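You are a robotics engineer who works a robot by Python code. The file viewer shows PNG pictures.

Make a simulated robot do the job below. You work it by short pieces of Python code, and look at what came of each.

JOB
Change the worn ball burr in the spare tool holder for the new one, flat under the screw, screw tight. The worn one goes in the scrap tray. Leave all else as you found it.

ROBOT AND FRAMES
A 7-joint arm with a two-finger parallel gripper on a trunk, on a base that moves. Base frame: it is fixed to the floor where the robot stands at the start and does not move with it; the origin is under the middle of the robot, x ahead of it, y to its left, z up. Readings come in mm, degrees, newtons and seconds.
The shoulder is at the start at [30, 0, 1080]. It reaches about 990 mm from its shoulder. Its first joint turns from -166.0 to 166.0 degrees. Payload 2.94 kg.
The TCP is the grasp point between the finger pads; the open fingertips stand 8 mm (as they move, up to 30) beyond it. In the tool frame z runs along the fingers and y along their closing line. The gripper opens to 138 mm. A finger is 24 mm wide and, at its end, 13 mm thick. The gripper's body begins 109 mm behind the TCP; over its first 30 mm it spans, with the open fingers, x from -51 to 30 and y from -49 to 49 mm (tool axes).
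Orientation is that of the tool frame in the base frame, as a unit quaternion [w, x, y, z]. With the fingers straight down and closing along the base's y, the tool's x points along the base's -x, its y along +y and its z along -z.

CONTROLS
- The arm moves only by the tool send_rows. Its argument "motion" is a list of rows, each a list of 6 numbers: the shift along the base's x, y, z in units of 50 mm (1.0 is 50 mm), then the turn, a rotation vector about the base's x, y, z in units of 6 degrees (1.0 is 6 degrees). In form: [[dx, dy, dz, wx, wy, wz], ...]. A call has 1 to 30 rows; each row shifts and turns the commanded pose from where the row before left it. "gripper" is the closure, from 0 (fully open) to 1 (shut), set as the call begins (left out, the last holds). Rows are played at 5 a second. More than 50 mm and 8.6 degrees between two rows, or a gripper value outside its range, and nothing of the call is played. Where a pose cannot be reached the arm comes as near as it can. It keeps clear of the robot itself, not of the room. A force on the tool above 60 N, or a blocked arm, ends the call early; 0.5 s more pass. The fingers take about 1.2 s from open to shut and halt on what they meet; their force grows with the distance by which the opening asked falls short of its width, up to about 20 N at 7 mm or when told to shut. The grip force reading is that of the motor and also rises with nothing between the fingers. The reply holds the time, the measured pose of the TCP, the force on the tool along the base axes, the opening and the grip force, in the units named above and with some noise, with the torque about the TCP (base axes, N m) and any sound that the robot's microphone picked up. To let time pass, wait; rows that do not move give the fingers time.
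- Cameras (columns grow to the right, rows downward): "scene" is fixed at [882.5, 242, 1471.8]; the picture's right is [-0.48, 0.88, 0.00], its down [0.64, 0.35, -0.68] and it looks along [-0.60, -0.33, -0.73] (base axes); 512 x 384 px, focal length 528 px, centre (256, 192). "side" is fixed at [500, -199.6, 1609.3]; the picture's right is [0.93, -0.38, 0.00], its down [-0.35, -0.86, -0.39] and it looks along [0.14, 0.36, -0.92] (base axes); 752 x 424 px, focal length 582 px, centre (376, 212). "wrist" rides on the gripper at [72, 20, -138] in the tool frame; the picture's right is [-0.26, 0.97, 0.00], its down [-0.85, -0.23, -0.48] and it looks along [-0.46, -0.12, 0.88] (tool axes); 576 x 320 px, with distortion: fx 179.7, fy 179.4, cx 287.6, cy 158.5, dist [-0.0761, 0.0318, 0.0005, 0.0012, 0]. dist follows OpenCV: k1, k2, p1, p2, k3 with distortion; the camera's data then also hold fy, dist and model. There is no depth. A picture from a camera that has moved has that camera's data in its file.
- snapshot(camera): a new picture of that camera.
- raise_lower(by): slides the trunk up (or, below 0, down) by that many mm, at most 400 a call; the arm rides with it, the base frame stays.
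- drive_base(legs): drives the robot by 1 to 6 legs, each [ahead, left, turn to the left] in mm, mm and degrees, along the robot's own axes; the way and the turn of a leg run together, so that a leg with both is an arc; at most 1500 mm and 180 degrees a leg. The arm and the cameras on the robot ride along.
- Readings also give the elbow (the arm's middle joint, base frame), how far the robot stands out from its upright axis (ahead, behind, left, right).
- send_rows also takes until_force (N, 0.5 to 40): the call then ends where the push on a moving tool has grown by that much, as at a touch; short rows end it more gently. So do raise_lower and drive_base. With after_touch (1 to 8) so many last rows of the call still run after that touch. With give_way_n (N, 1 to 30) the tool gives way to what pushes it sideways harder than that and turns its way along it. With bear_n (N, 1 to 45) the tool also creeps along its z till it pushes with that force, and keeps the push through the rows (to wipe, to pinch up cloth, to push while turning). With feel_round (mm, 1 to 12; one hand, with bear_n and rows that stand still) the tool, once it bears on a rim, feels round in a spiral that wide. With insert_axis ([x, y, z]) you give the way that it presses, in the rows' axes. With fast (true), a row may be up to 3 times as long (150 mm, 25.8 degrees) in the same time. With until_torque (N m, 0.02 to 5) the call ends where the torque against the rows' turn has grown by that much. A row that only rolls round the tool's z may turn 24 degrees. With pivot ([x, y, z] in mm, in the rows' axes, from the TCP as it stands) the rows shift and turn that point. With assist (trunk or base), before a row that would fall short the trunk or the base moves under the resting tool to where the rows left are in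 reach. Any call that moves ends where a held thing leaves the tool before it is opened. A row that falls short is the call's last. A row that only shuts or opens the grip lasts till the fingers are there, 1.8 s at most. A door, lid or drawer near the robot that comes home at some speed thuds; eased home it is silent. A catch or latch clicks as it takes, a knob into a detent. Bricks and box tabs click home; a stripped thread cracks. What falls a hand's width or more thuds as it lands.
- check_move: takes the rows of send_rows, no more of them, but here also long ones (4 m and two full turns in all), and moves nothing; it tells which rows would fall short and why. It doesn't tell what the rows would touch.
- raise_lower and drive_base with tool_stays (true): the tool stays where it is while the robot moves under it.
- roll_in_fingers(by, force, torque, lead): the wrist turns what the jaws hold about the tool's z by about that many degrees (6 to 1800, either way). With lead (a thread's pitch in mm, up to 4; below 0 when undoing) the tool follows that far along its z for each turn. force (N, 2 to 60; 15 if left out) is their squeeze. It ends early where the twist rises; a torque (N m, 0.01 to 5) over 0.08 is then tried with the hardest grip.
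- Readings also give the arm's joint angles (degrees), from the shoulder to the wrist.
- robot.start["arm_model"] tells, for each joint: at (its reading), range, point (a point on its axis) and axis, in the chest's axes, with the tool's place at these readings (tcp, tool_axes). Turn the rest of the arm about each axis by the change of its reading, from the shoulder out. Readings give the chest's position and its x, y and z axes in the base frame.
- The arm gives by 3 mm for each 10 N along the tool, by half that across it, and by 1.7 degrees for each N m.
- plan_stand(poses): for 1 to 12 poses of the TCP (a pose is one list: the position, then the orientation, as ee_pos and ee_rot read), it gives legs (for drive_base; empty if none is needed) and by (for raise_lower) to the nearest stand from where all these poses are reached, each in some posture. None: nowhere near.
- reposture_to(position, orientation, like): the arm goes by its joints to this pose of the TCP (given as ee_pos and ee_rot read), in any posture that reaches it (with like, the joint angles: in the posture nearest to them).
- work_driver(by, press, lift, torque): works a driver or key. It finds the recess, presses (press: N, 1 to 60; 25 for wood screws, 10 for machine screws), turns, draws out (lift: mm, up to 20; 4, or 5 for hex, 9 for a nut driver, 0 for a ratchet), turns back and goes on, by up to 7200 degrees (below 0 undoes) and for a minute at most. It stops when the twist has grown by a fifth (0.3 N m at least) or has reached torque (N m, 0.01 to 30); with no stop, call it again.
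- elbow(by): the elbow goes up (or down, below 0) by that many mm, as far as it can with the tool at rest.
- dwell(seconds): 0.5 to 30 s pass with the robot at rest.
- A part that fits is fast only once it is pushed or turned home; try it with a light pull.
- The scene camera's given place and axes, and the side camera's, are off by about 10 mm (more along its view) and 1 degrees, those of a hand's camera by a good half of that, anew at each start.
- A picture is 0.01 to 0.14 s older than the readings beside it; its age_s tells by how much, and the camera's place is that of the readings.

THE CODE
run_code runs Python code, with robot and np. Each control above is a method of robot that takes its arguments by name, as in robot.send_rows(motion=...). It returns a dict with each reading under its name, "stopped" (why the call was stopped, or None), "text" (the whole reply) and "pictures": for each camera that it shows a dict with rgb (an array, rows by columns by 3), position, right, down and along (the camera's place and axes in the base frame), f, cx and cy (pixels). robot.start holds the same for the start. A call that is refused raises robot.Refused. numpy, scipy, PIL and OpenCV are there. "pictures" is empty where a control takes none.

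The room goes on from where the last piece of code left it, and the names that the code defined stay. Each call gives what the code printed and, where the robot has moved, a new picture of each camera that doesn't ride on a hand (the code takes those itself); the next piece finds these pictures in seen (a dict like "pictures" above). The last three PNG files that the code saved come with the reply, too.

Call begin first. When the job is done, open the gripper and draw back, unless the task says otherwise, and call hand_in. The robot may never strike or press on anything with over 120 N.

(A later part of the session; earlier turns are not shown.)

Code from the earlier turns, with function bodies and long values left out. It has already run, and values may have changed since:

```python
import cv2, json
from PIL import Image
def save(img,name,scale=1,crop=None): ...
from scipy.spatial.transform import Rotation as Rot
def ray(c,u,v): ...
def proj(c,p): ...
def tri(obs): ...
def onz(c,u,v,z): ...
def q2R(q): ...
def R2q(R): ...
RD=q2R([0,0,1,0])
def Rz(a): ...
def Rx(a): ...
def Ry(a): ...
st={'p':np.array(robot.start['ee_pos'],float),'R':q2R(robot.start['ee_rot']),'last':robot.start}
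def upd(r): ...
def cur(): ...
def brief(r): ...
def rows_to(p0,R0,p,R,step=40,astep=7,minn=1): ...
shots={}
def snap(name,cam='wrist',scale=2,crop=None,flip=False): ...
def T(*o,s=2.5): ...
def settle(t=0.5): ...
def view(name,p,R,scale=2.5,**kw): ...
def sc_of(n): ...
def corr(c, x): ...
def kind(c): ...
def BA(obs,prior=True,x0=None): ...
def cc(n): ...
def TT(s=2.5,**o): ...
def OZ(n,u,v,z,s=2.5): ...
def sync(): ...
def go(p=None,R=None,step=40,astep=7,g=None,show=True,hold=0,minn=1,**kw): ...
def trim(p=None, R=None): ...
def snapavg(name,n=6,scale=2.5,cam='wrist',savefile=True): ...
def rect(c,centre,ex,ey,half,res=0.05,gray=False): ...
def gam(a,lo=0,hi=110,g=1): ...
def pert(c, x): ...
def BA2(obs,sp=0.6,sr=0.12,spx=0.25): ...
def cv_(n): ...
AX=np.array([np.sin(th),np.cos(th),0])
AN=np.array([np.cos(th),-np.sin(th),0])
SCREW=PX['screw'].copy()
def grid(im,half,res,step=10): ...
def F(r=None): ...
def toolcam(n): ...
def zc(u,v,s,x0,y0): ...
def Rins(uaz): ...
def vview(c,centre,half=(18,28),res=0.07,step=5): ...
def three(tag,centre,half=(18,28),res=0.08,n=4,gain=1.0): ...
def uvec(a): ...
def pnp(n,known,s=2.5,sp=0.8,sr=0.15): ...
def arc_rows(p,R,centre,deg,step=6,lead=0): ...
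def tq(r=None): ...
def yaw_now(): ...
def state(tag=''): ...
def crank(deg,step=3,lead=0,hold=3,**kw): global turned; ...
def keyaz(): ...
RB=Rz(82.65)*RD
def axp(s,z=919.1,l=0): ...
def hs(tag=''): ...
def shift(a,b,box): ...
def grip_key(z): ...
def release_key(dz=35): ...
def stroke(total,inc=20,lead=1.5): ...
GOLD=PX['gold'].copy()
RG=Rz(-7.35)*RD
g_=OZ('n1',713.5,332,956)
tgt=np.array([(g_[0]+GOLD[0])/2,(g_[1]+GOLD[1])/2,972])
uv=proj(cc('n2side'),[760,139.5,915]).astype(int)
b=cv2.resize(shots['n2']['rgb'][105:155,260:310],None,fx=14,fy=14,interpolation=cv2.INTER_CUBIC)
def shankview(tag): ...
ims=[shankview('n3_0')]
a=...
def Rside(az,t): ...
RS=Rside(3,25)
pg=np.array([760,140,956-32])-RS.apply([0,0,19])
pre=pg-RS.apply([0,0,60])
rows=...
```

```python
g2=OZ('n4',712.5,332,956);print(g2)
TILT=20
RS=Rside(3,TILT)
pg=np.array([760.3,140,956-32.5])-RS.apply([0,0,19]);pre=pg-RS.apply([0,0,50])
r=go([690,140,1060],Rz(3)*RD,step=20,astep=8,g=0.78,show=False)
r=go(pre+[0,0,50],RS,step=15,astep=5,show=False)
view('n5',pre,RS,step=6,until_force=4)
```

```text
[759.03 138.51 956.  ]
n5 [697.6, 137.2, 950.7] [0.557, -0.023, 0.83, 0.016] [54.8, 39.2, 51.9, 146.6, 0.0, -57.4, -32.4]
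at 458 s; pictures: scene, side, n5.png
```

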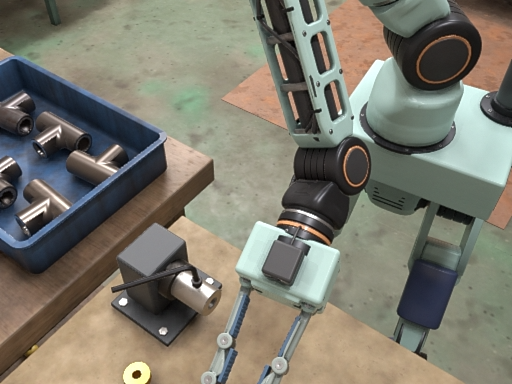

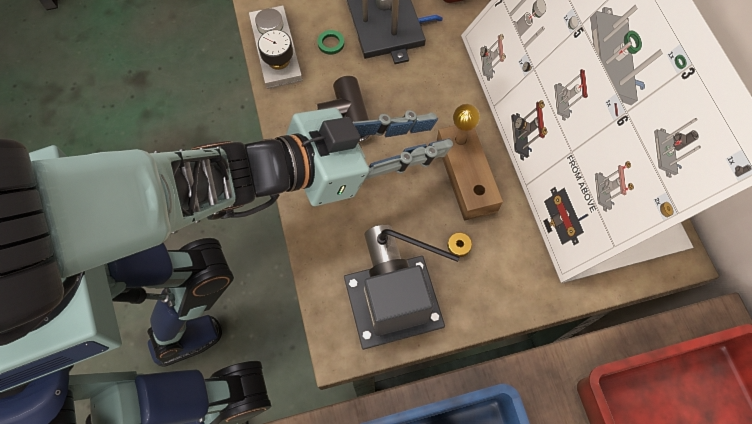

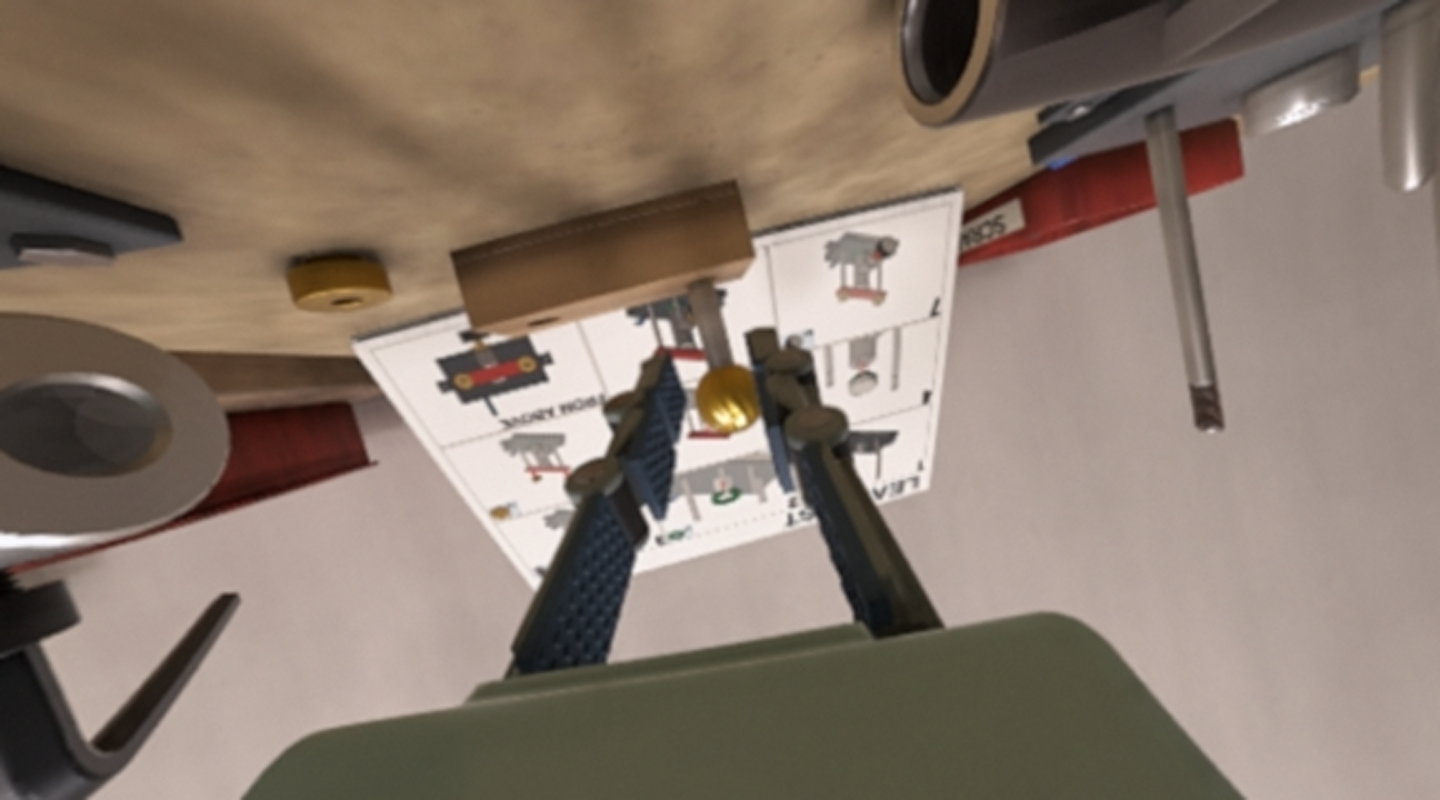

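```python
def perr(p,R):
    pm,Rm=cur();return pm-np.array(p),(Rm*R.inv()).as_rotvec(degrees=True)
r=go(pg-RS.apply([0,0,25]),RS,step=4,until_force=3);settle();print(perr(st['p'],RS),r['joint angles'])
snapavg('n6',n=2)
```

```text
t 460.2 pos [720.1, 137.9, 940.6] rot [0.557, -0.022, 0.83, 0.016] F [0.3, 0.3, -0.4] T [-0.04, 0.02, 0.01] open 30.2 gf 0.1 stop None
(array([ 0.99, -0.04,  2.05]), array([-0.  ,  2.27,  0.12])) [52.4, 42.2, 50.8, 142.4, 0.9, -56.4, -34.3]
at 461 s; pictures: scene, side, n6.png
```

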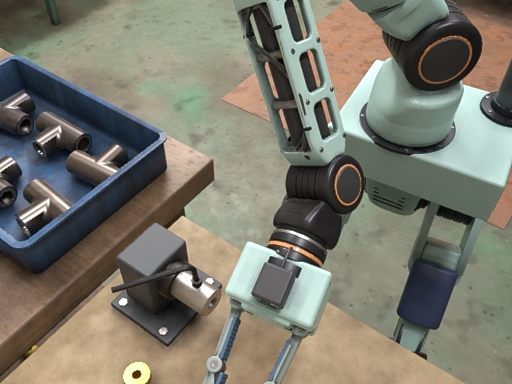

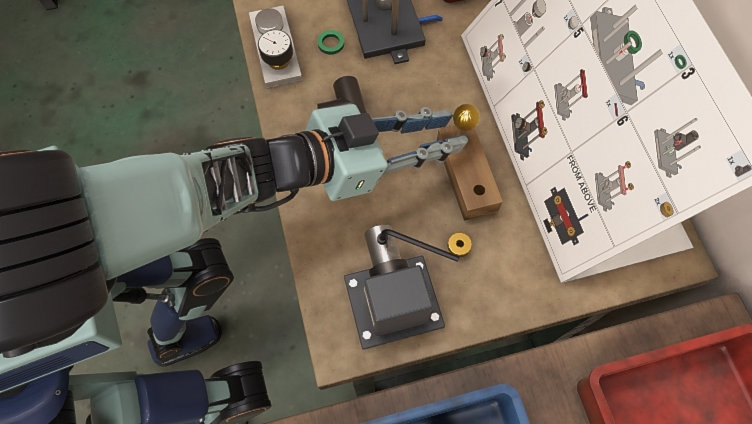

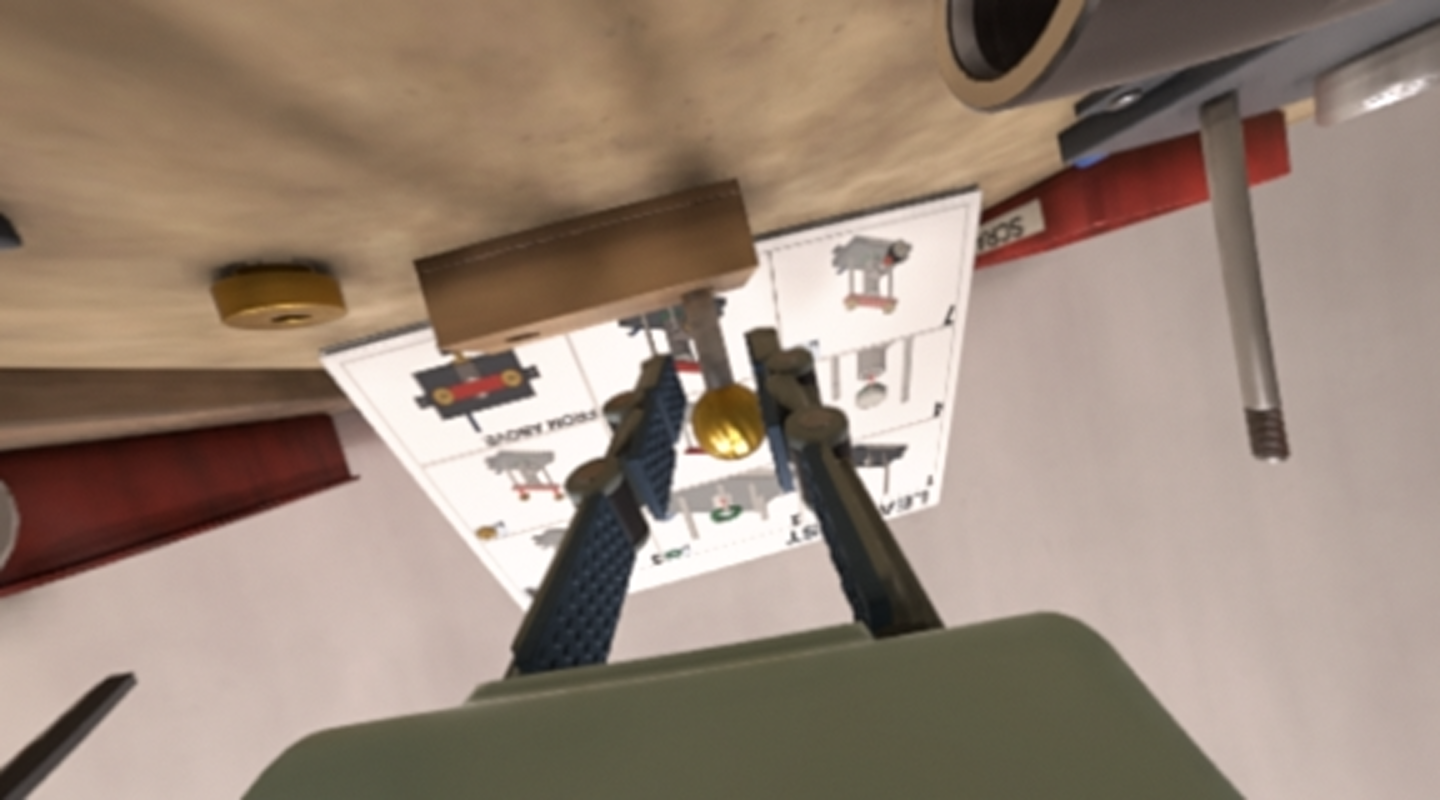

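```python
sync()
c=cc('n6');o,d=ray(c,727.5/2.5-.5,422.5/2.5-.5);b=o+d*(759.8-o[0])/d[0];print('ball from this view',b)
pg=np.array([760,b[1],b[2]-32.5])-RS.apply([0,0,19])
r=go(pg,RS,step=3,until_force=3);settle();print(perr(pg,RS),F())
snapavg('n7',n=2)
```

```text
ball from this view [759.8  136.36 955.66]
t 462.9 pos [744.0, 134.8, 930.7] rot [0.572, -0.023, 0.82, 0.017] F [0.2, -0.6, -0.2] T [0.02, -0.03, 0.02] open 30.2 gf 0.1 stop None
(array([ 1.63, -0.92,  1.14]), array([0.08, 0.21, 0.28])) [0.32 0.27 0.06]
at 463 s; pictures: scene, side, n7.png
```

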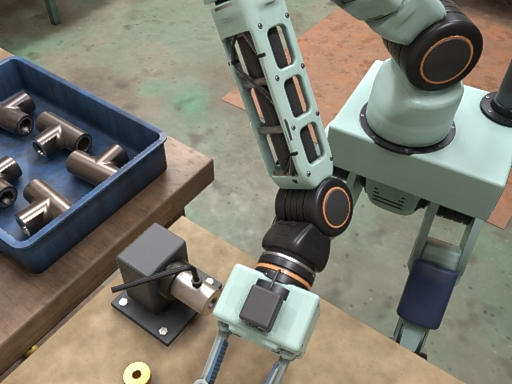

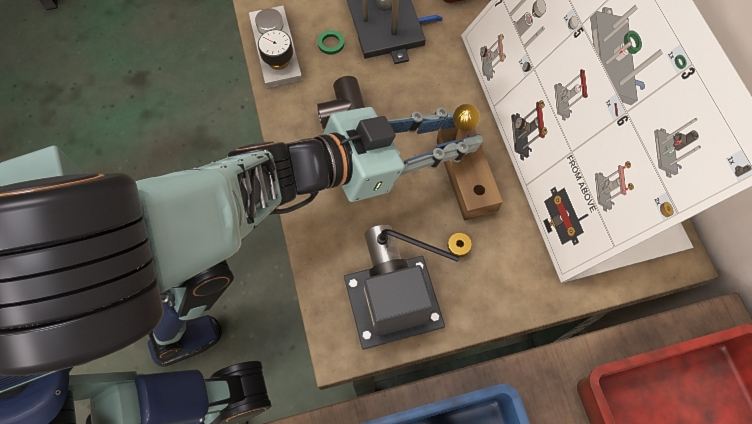

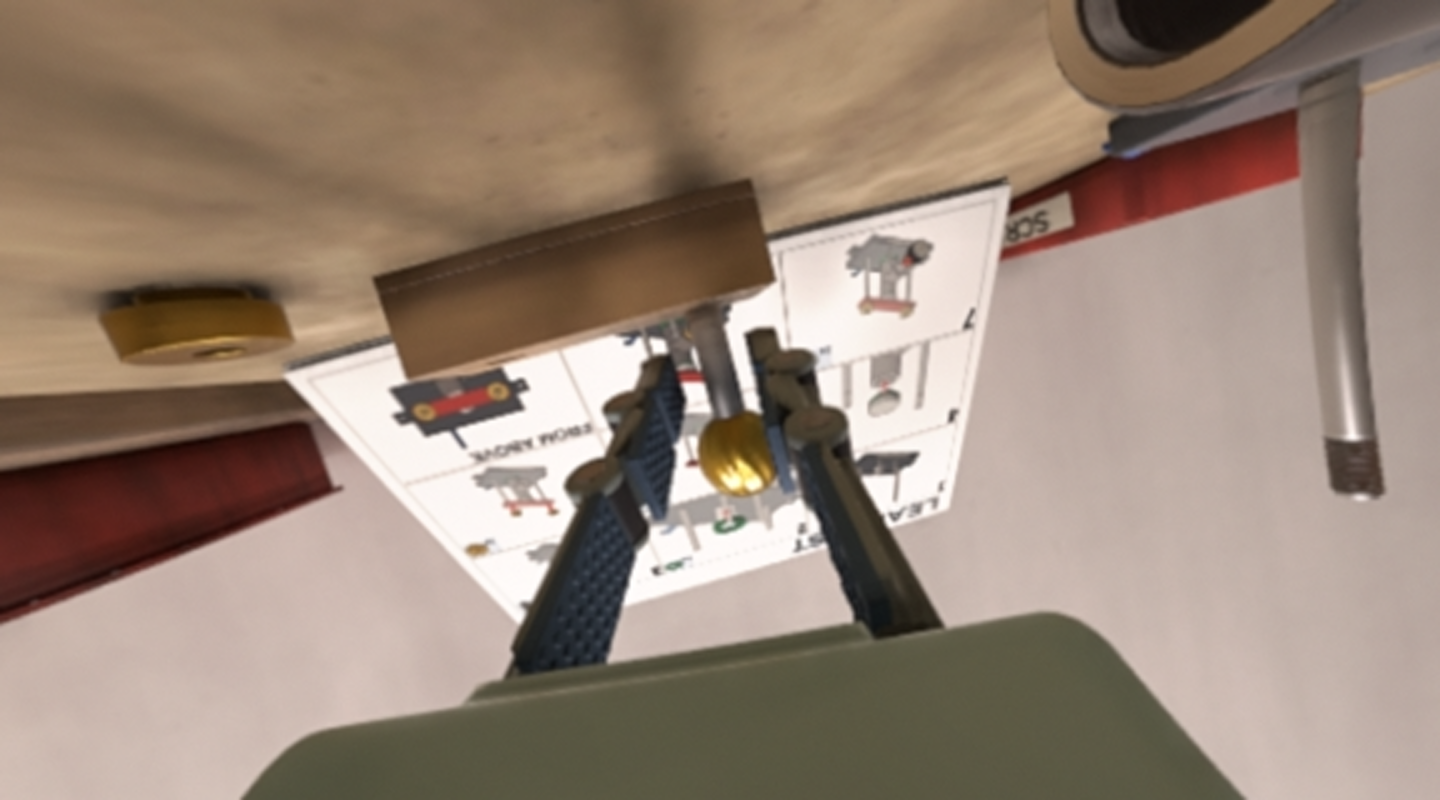

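```python
r=go(st['p']+[-0.5,2.8,-1],hold=2);
r=go(g=0.87,hold=3,show=False);print(F())
r=go(g=1.0,hold=4);print(F())
snapavg('n8',n=3,savefile=False)
POSE_N=cur()
r=go(st['p']+[0,0,42],step=2,hold=3,until_force=10);print(F())
snapavg('n9',n=8)
save(gam(np.hstack([shots[n]['rgbf'][70:210,245:320] for n in ['wref','n8','n9']]),0,255,0.7),'kk.png',6)
```

```text
t 464.0 pos [743.3, 137.7, 929.8] rot [0.572, -0.023, 0.82, 0.017] F [-0.9, 0.2, 0.3] T [-0.02, 0.01, -0.03] open 30.2 gf 0.0 stop None
[0.25 0.04 0.05]
t 466.6 pos [743.4, 137.7, 929.8] rot [0.572, -0.023, 0.82, 0.017] F [0.8, -0.3, 0.1] T [0.03, -0.03, -0.02] open 13.8 gf 20.0 stop None
[ 0.05 -0.32  0.01]
t 471.6 pos [743.0, 138.2, 971.8] rot [0.571, -0.023, 0.82, 0.017] F [0.4, -0.2, -2.9] T [0.04, 0.09, 0.04] open 13.8 gf 20.1 stop None
[ 0.46 -0.21 -3.16]
at 472 s; pictures: scene, side, n9.png, kk.png
```

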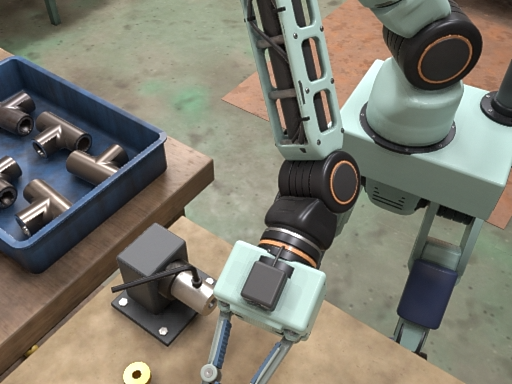

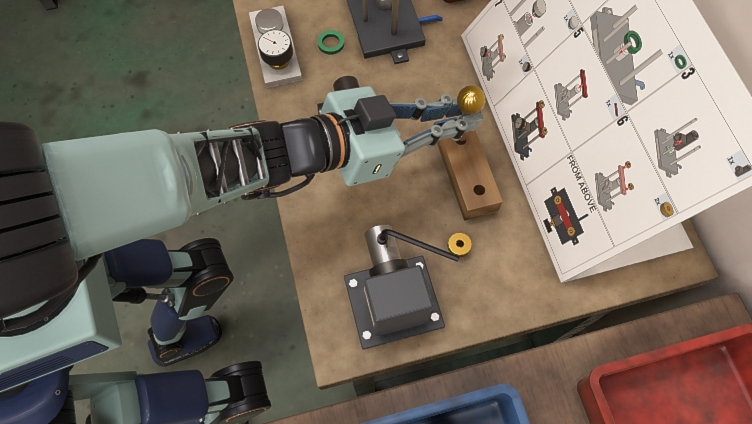

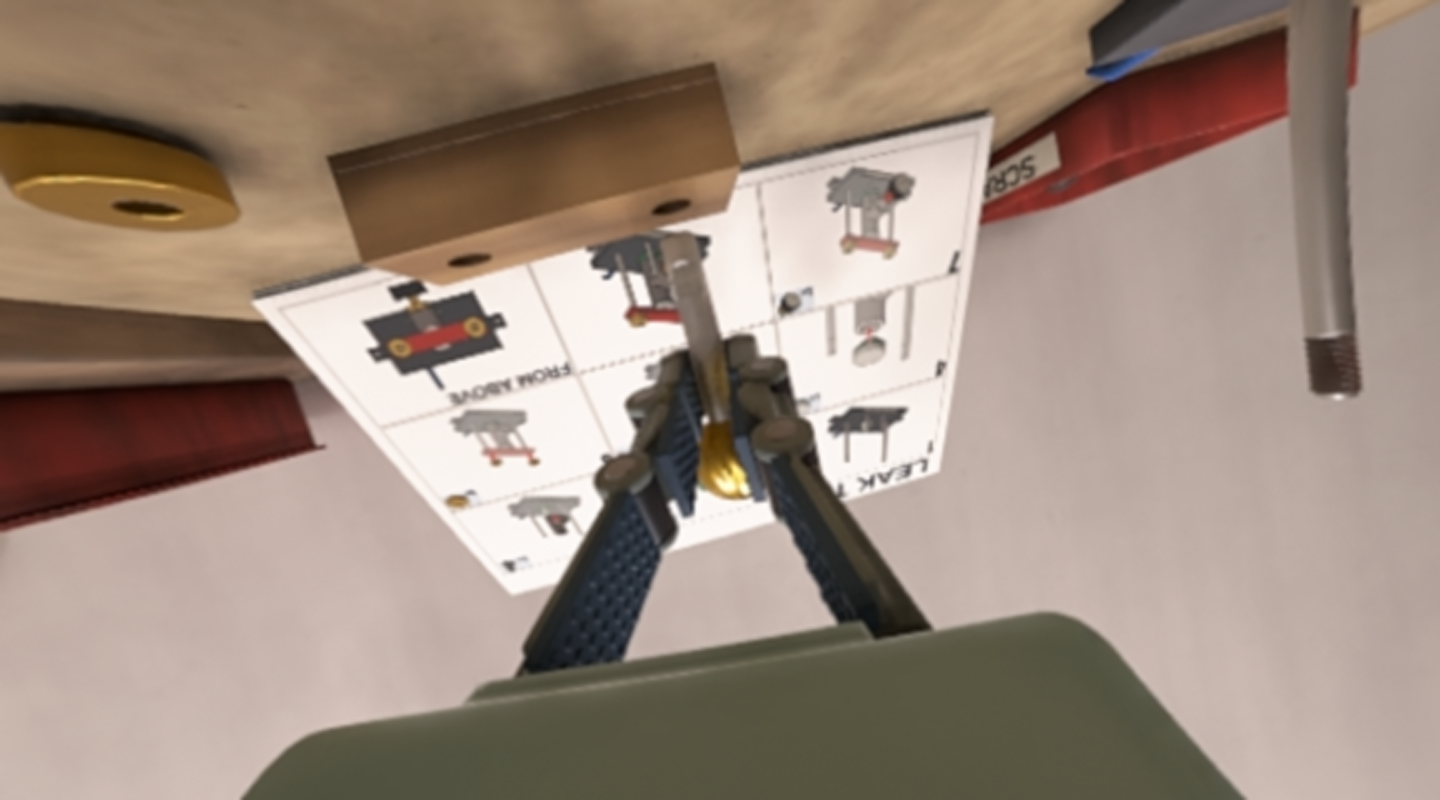

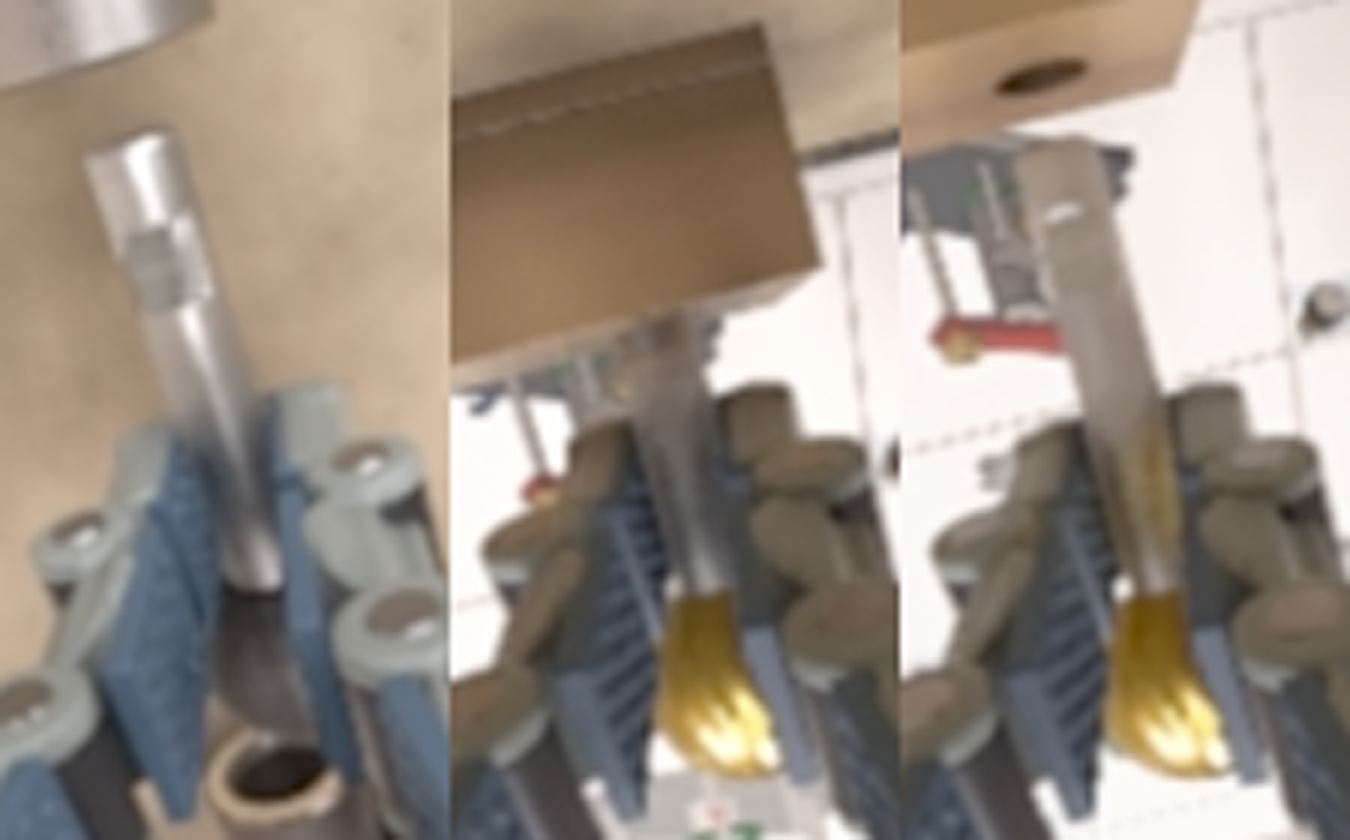

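```python
RH=RB*Ry(TILT)
DT=np.array([np.cos(np.radians(TILT)),0,np.sin(np.radians(TILT))])
GP=np.array([0,0,19.5])
END=GP+DT*57
r=go([735,140,1050],RS,step=12,show=False)
r=go([690,140,1050],Rz(3)*Ry(-20)*RD,step=15,astep=5,show=False)
pin=axp(22+14)-RH.apply(END)
r=go([pin[0]+10,pin[1]+15,1030],RH,step=15,astep=5)
print(r['joint angles'])
r=go(pin+[0,0,30],RH,step=10,show=False)
r=go(pin,RH,step=4,until_force=4);settle();print(perr(pin,RH))
snapavg('p1',n=8);snapavg('p1scene',cam='scene',n=5,savefile=False);snapavg('p1side',cam='side',n=5,savefile=False)
def axview(c,s=50,half=(55,22),res=0.08):
    c0=axp(s);d=c0-c['position'];d-=AX*(d@AX);d/=np.linalg.norm(d);ey=np.cross(d,AX)
    if ey@AN<0: ey=-ey
    return grid(rect(c,c0,AX,ey,half,res),half,res,5),ey
ims=[]
for n in ['p1','p1side','p1scene']:
    im,ey=axview(cc(n),50,(55,21),0.1);ims.append(im);print(n,ey@AN,ey[2])
Image.fromarray(np.vstack(ims)).save('r1.png')
```

```text
t 480.2 pos [616.6, 141.9, 1029.2] rot [-0.131, -0.651, 0.739, -0.114] F [-1.0, -0.4, -2.0] T [0.02, -0.04, 0.01] open 13.8 gf 19.5 stop None
[25.9, 21.4, 45.3, 101.9, -34.2, 75.3, -51.8]
t 484.1 pos [609.7, 126.7, 937.7] rot [-0.132, -0.65, 0.739, -0.114] F [0.0, 0.3, -1.8] T [-0.02, -0.01, -0.02] open 13.8 gf 19.5 stop None
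(array([ 2.16, -0.19,  0.18]), array([-0.07,  0.19, -0.01]))
p1 0.9923936593385058 0.1231049345263203
p1side 0.9953285157163437 0.09654608123533469
p1scene 0.9142760232403752 -0.4050917838314728
at 485 s; pictures: scene, side, p1.png, r1.png
```

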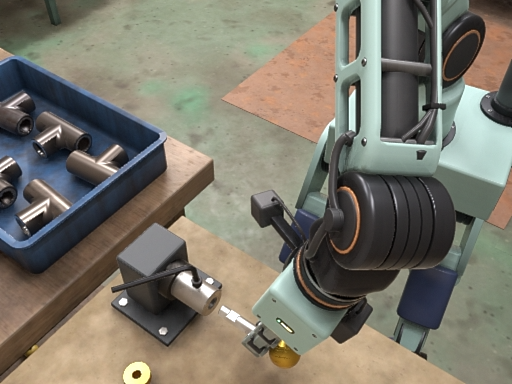

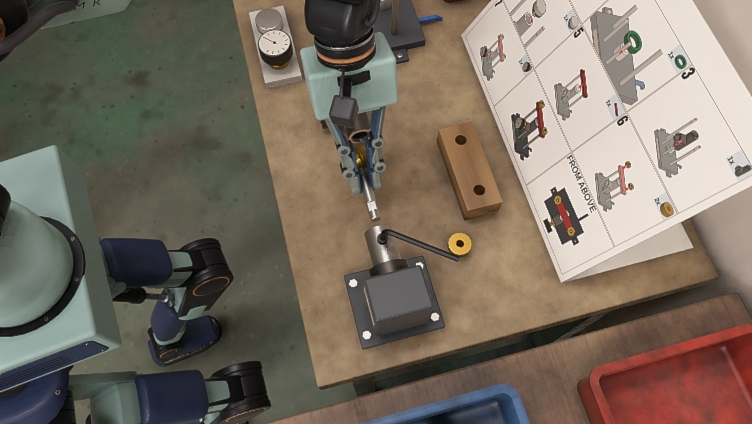

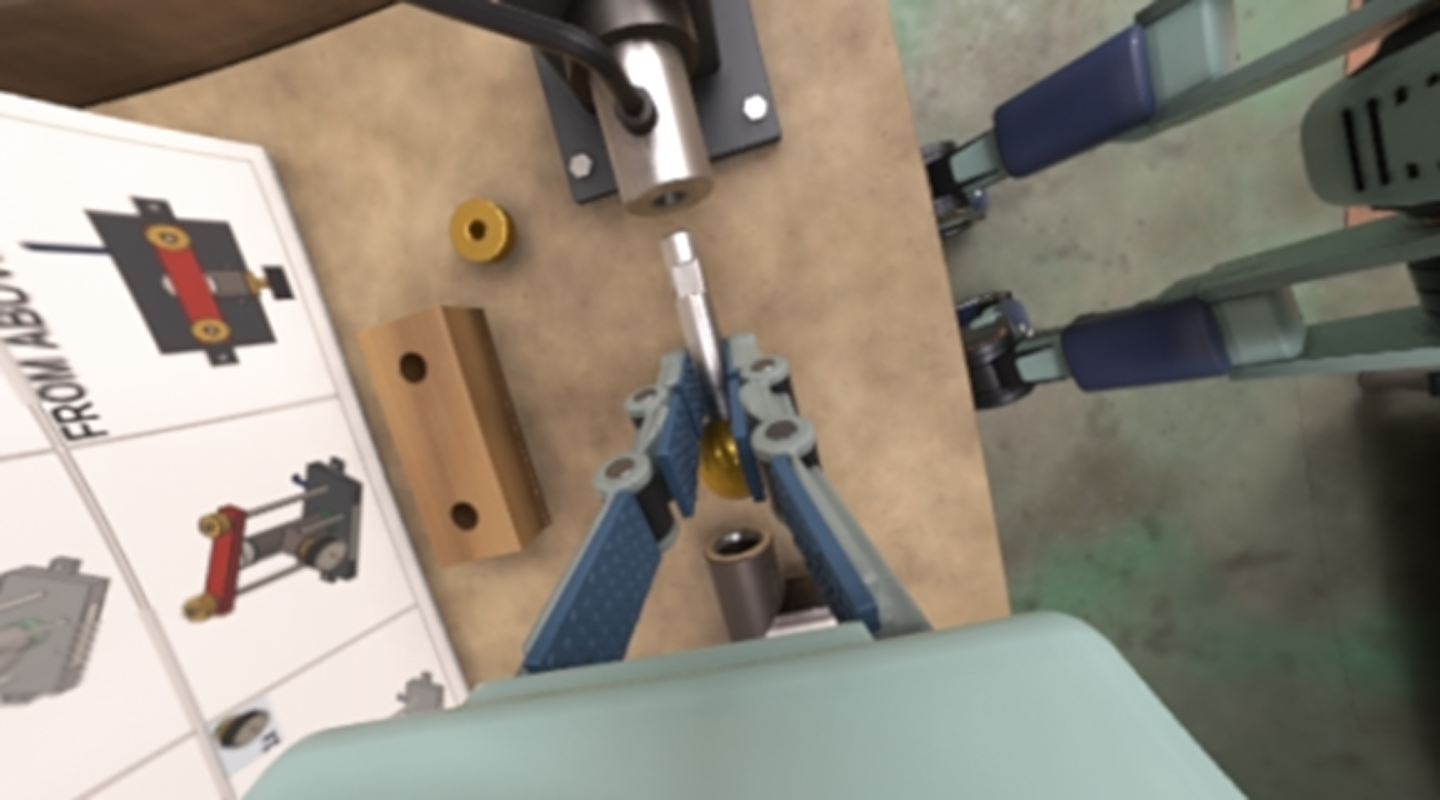

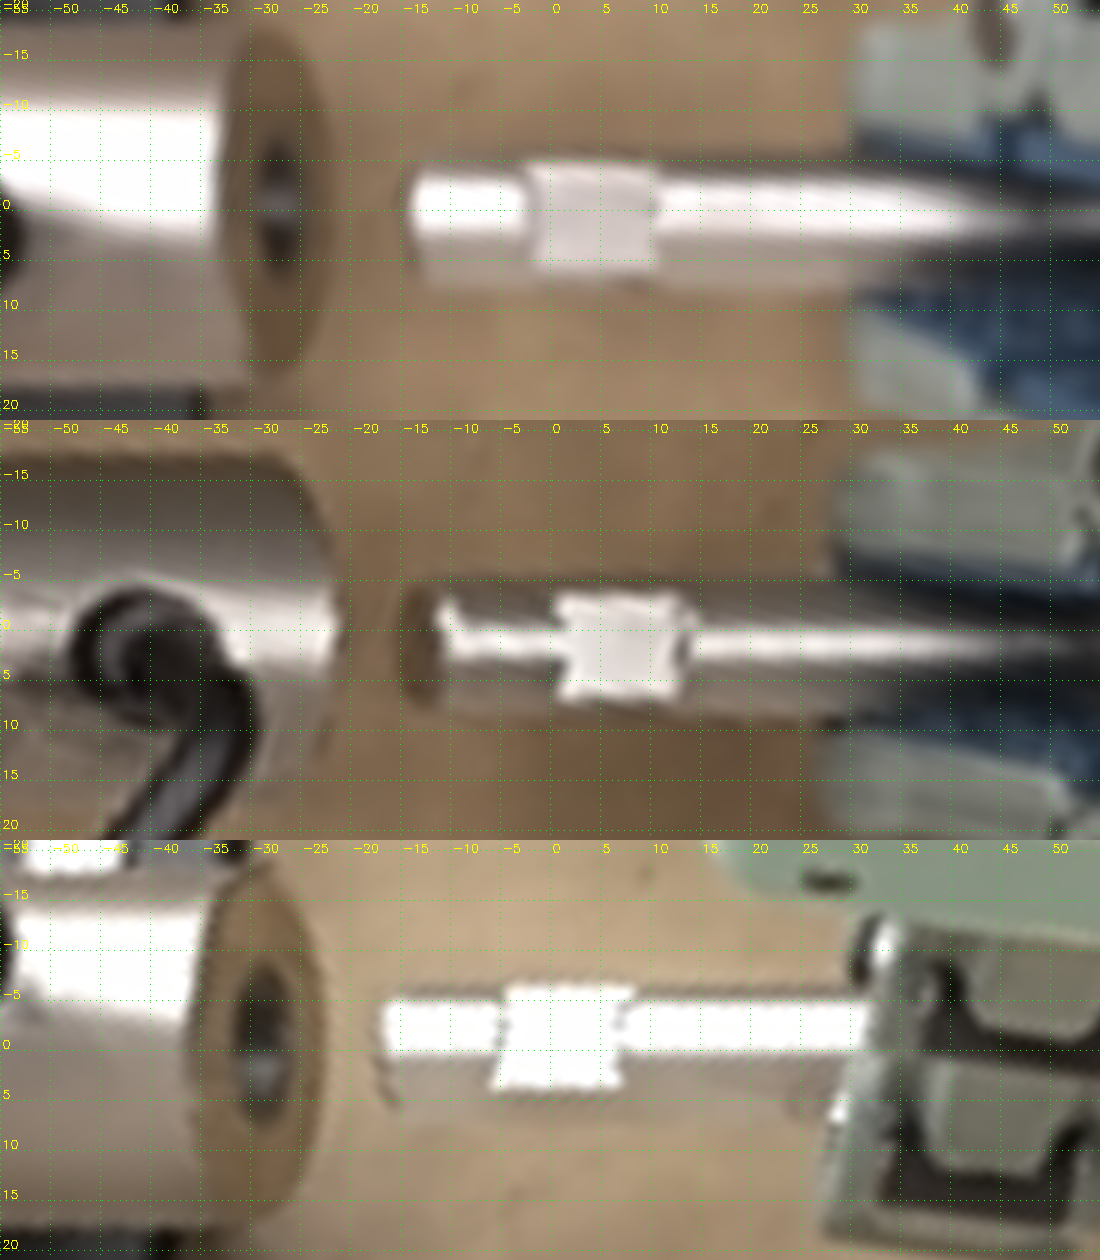

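```python
sync()
def rot_about(pt,rv):
    Q=Rot.from_rotvec(rv,degrees=True);return pt+Q.apply(st['p']-pt),Q*st['R']
e=st['p']+st['R'].apply(END)
p,R=rot_about(e,AX*5)
r=go(p-AN*1.2+[0,0,-0.5]-AX*9,R,step=2,until_force=3);settle();hs()
def look3(tag,s=45,half=(50,21),res=0.08):
    ims=[]
    for cam in ['wrist','side','scene']:
        c=snapavg(tag+cam,cam=cam,n=6,savefile=False)
        im,ey=axview(cc(c),s,half,res);ims.append(im)
    Image.fromarray(np.vstack(ims[:2])).save('r1.png');Image.fromarray(ims[2]).save('r2.png')
look3('p2')
```

```text
t 486.1 pos [607.9, 117.6, 937.1] rot [-0.16, -0.656, 0.733, -0.084] F [0.9, -0.8, -2.7] T [-0.01, -0.03, -0.01] open 13.8 gf 19.4 stop None
 s 90.4 l 1.6 z 937.0 | Fa -0.1 Fl 0.2 Fz -2.7 | Ta 0.01 Tl -0.02 Tz -0.02 | open 13.8 gf 19.9
at 487 s; pictures: scene, side, r1.png, r2.png
```

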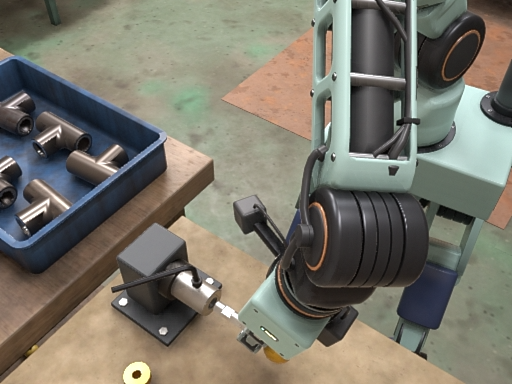

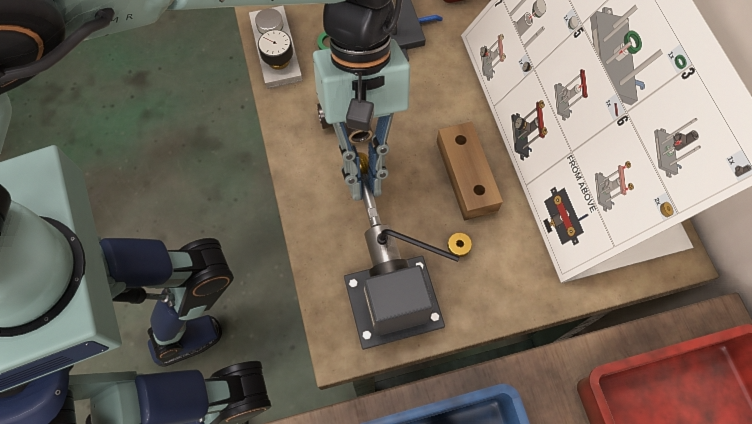

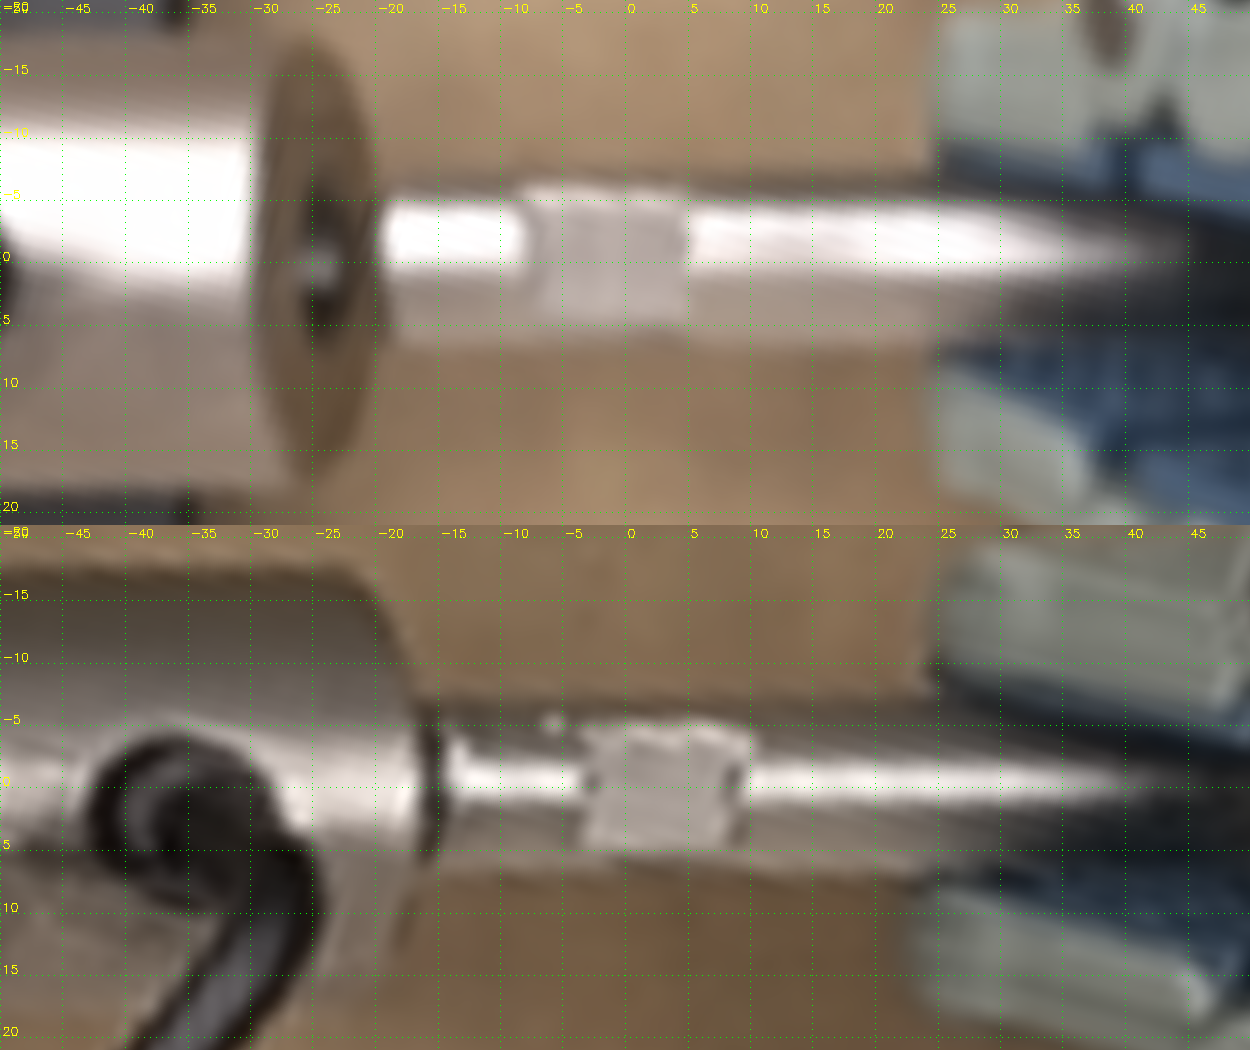

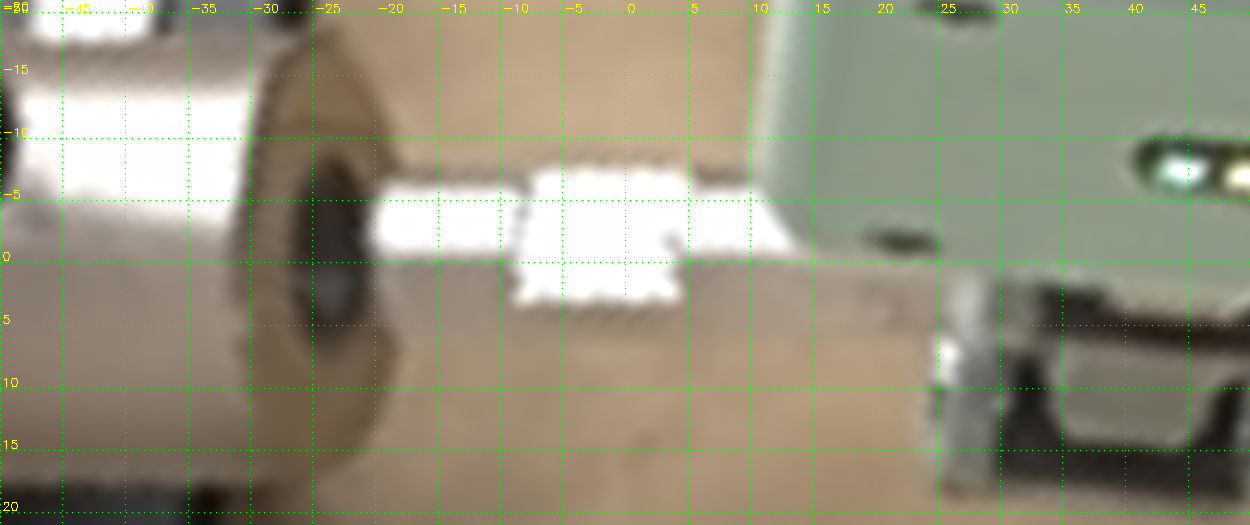

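```python
r=go(st['p']-AX*12,step=0.8,until_force=4,show=False);settle();hs()
look3('p3')
```

```text
!! stopped in row 16: the force on the tool changed by as much as was asked; the commanded pose now lies on the row's line, as far along as the tool got []
 s 83.4 l 0.4 z 937.9 | Fa 0.4 Fl 0.3 Fz -2.7 | Ta 0.01 Tl -0.02 Tz 0.06 | open 13.8 gf 20.1
at 491 s; pictures: scene, side, r1.png, r2.png
```

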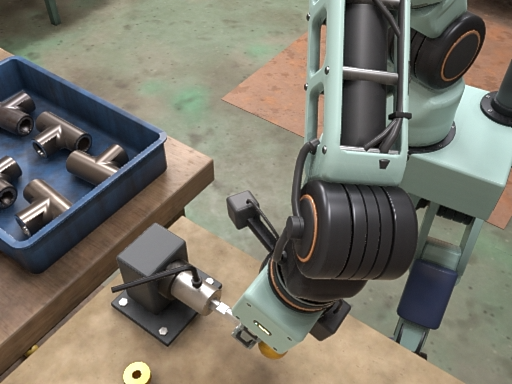

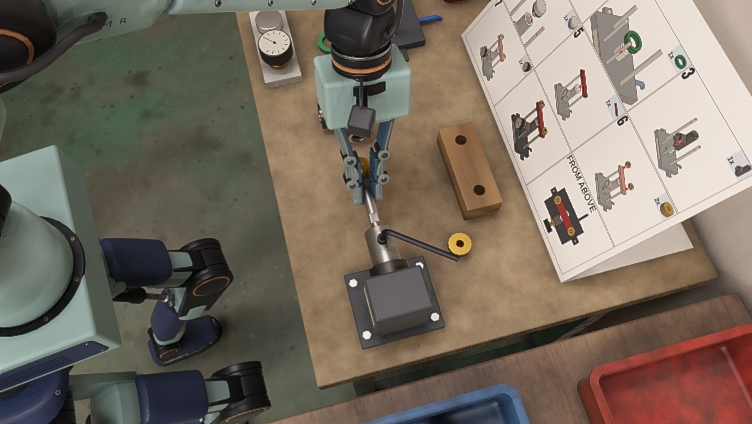

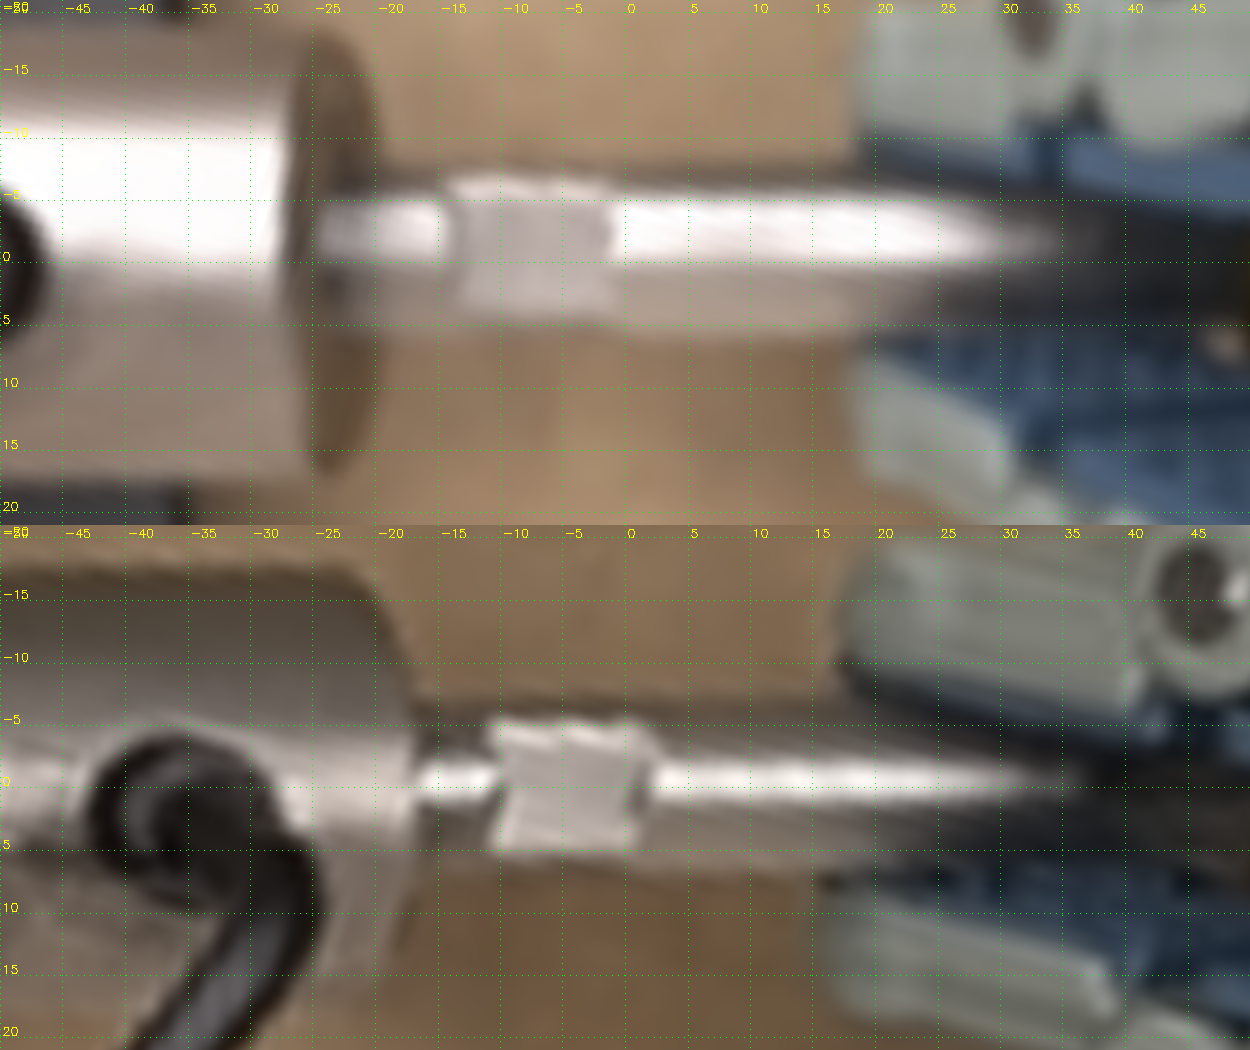

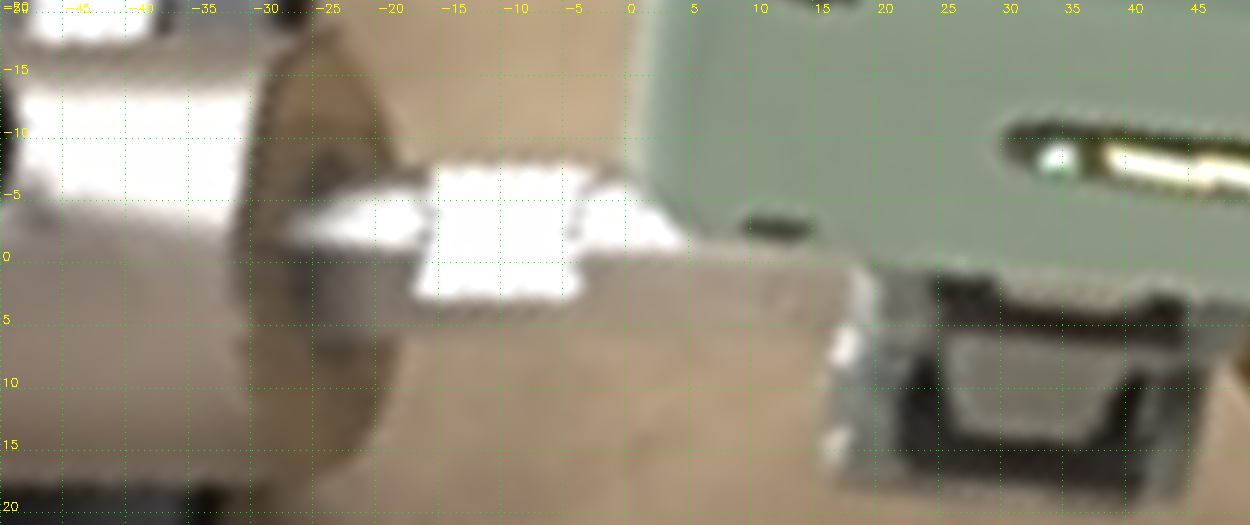

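```python
for i in range(4):
    r=go(st['p']-AX*1.2+[0,0,-0.3],hold=4,show=False);hs()
    if np.linalg.norm(F()-[0,0,-2.7])>8: break
```

```text
s 83.3 l 0.8 z 937.5 | Fa 2.6 Fl 1.4 Fz -1.9 | Ta -0.03 Tl -0.01 Tz 0.05 | open 13.8 gf 20.0
 s 81.1 l 1.5 z 936.2 | Fa 0.6 Fl 2.2 Fz -2.2 | Ta -0.03 Tl -0.02 Tz 0.10 | open 13.8 gf 20.4
 s 80.8 l 1.4 z 936.9 | Fa 1.3 Fl 2.5 Fz -0.8 | Ta -0.01 Tl -0.10 Tz 0.14 | open 13.8 gf 19.8
 s 78.0 l 2.7 z 936.4 | Fa 1.2 Fl 3.2 Fz -1.0 | Ta -0.06 Tl -0.11 Tz 0.20 | open 13.8 gf 20.4
at 495 s; pictures: scene, side
```

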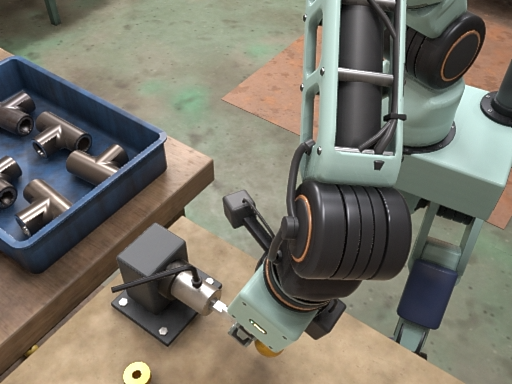

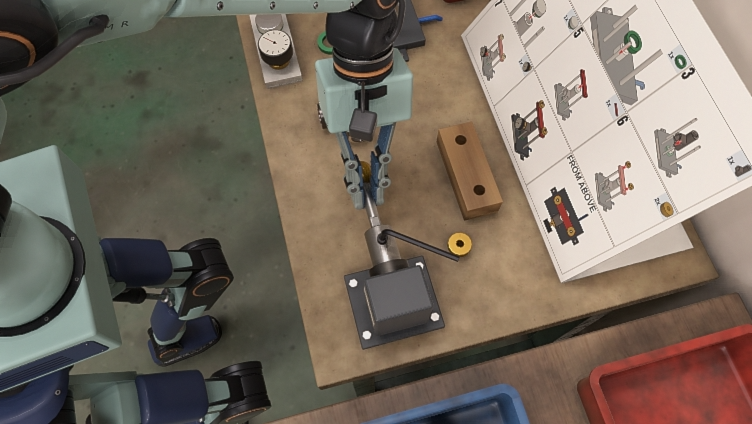

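```python
for i in range(22):
    f=F();dl=np.clip((f@AN)/4,-0.7,0.7);dz=np.clip((f[2]+2.3)/4,-0.7,0.7)
    s_=(cur()[0]-SCREW)@AX
    step=2.5 if s_>50 else 1.3
    r=go(st['p']-AX*step+AN*dl+[0,0,dz],step=1.3,hold=4,show=False);hs()
    if F()@AX>7.5 or np.linalg.norm(F())>14: break
snapavg('p4',n=4)
c=snapavg('p4scene',cam='scene',n=4,savefile=False);c=snapavg('p4side',cam='side',n=4,savefile=False)
```

```text
s 74.5 l 0.8 z 936.2 | Fa 0.2 Fl 1.7 Fz -2.6 | Ta -0.02 Tl 0.00 Tz 0.08 | open 13.8 gf 19.4
 s 73.2 l 1.4 z 936.4 | Fa 0.2 Fl 0.9 Fz -2.5 | Ta 0.00 Tl 0.02 Tz 0.04 | open 13.8 gf 20.0
 s 70.8 l 1.7 z 936.3 | Fa 0.2 Fl 0.0 Fz -2.8 | Ta -0.03 Tl -0.05 Tz -0.02 | open 13.8 gf 19.6
 s 69.2 l 2.5 z 936.6 | Fa -0.2 Fl 0.0 Fz -2.6 | Ta 0.02 Tl -0.02 Tz -0.01 | open 13.8 gf 19.8
 s 65.7 l 1.7 z 937.0 | Fa -0.1 Fl -0.7 Fz -2.4 | Ta -0.01 Tl -0.04 Tz -0.03 | open 13.8 gf 19.9
 s 62.4 l 2.6 z 936.1 | Fa 0.3 Fl -0.2 Fz -2.3 | Ta -0.02 Tl -0.03 Tz 0.00 | open 13.8 gf 19.5
 s 60.1 l 1.5 z 936.9 | Fa -0.2 Fl -0.4 Fz -2.6 | Ta 0.03 Tl 0.01 Tz 0.02 | open 13.8 gf 19.7
 s 59.1 l 1.1 z 935.7 | Fa 0.4 Fl 1.0 Fz -2.5 | Ta 0.04 Tl -0.02 Tz 0.07 | open 13.8 gf 20.4
 s 55.1 l 1.5 z 936.8 | Fa 0.1 Fl 0.2 Fz -2.5 | Ta -0.01 Tl 0.02 Tz 0.02 | open 13.8 gf 19.6
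 s 53.9 l 2.2 z 936.2 | Fa 0.7 Fl 0.1 Fz -0.3 | Ta -0.01 Tl -0.08 Tz -0.02 | open 13.8 gf 20.2
 s 52.4 l 2.0 z 936.4 | Fa 0.3 Fl -0.3 Fz -2.8 | Ta -0.01 Tl 0.00 Tz -0.02 | open 13.8 gf 19.8
 s 46.9 l 1.4 z 936.4 | Fa -0.0 Fl 0.4 Fz -3.2 | Ta -0.04 Tl -0.06 Tz 0.02 | open 13.8 gf 19.7
 s 46.4 l 3.6 z 936.1 | Fa 0.3 Fl -0.9 Fz -3.0 | Ta 0.01 Tl 0.01 Tz -0.02 | open 13.8 gf 19.6
 s 44.7 l 1.0 z 937.5 | Fa 0.1 Fl 0.0 Fz -3.3 | Ta 0.03 Tl 0.01 Tz 0.01 | open 13.8 gf 19.5
 s 44.3 l 1.3 z 937.3 | Fa 1.7 Fl -1.7 Fz -0.9 | Ta 0.03 Tl -0.04 Tz -0.01 | open 13.8 gf 19.9
 s 44.2 l 1.3 z 937.5 | Fa 3.5 Fl -0.6 Fz -2.7 | Ta 0.00 Tl 0.02 Tz -0.03 | open 13.8 gf 20.0
 s 45.4 l 2.9 z 936.3 | Fa 7.3 Fl -1.3 Fz -0.8 | Ta 0.04 Tl 0.00 Tz -0.07 | open 13.8 gf 19.7
 s 45.4 l 2.6 z 936.6 | Fa 8.0 Fl 0.0 Fz -2.7 | Ta -0.01 Tl 0.13 Tz -0.05 | open 13.8 gf 19.6
at 519 s; pictures: scene, side, p4.png
```

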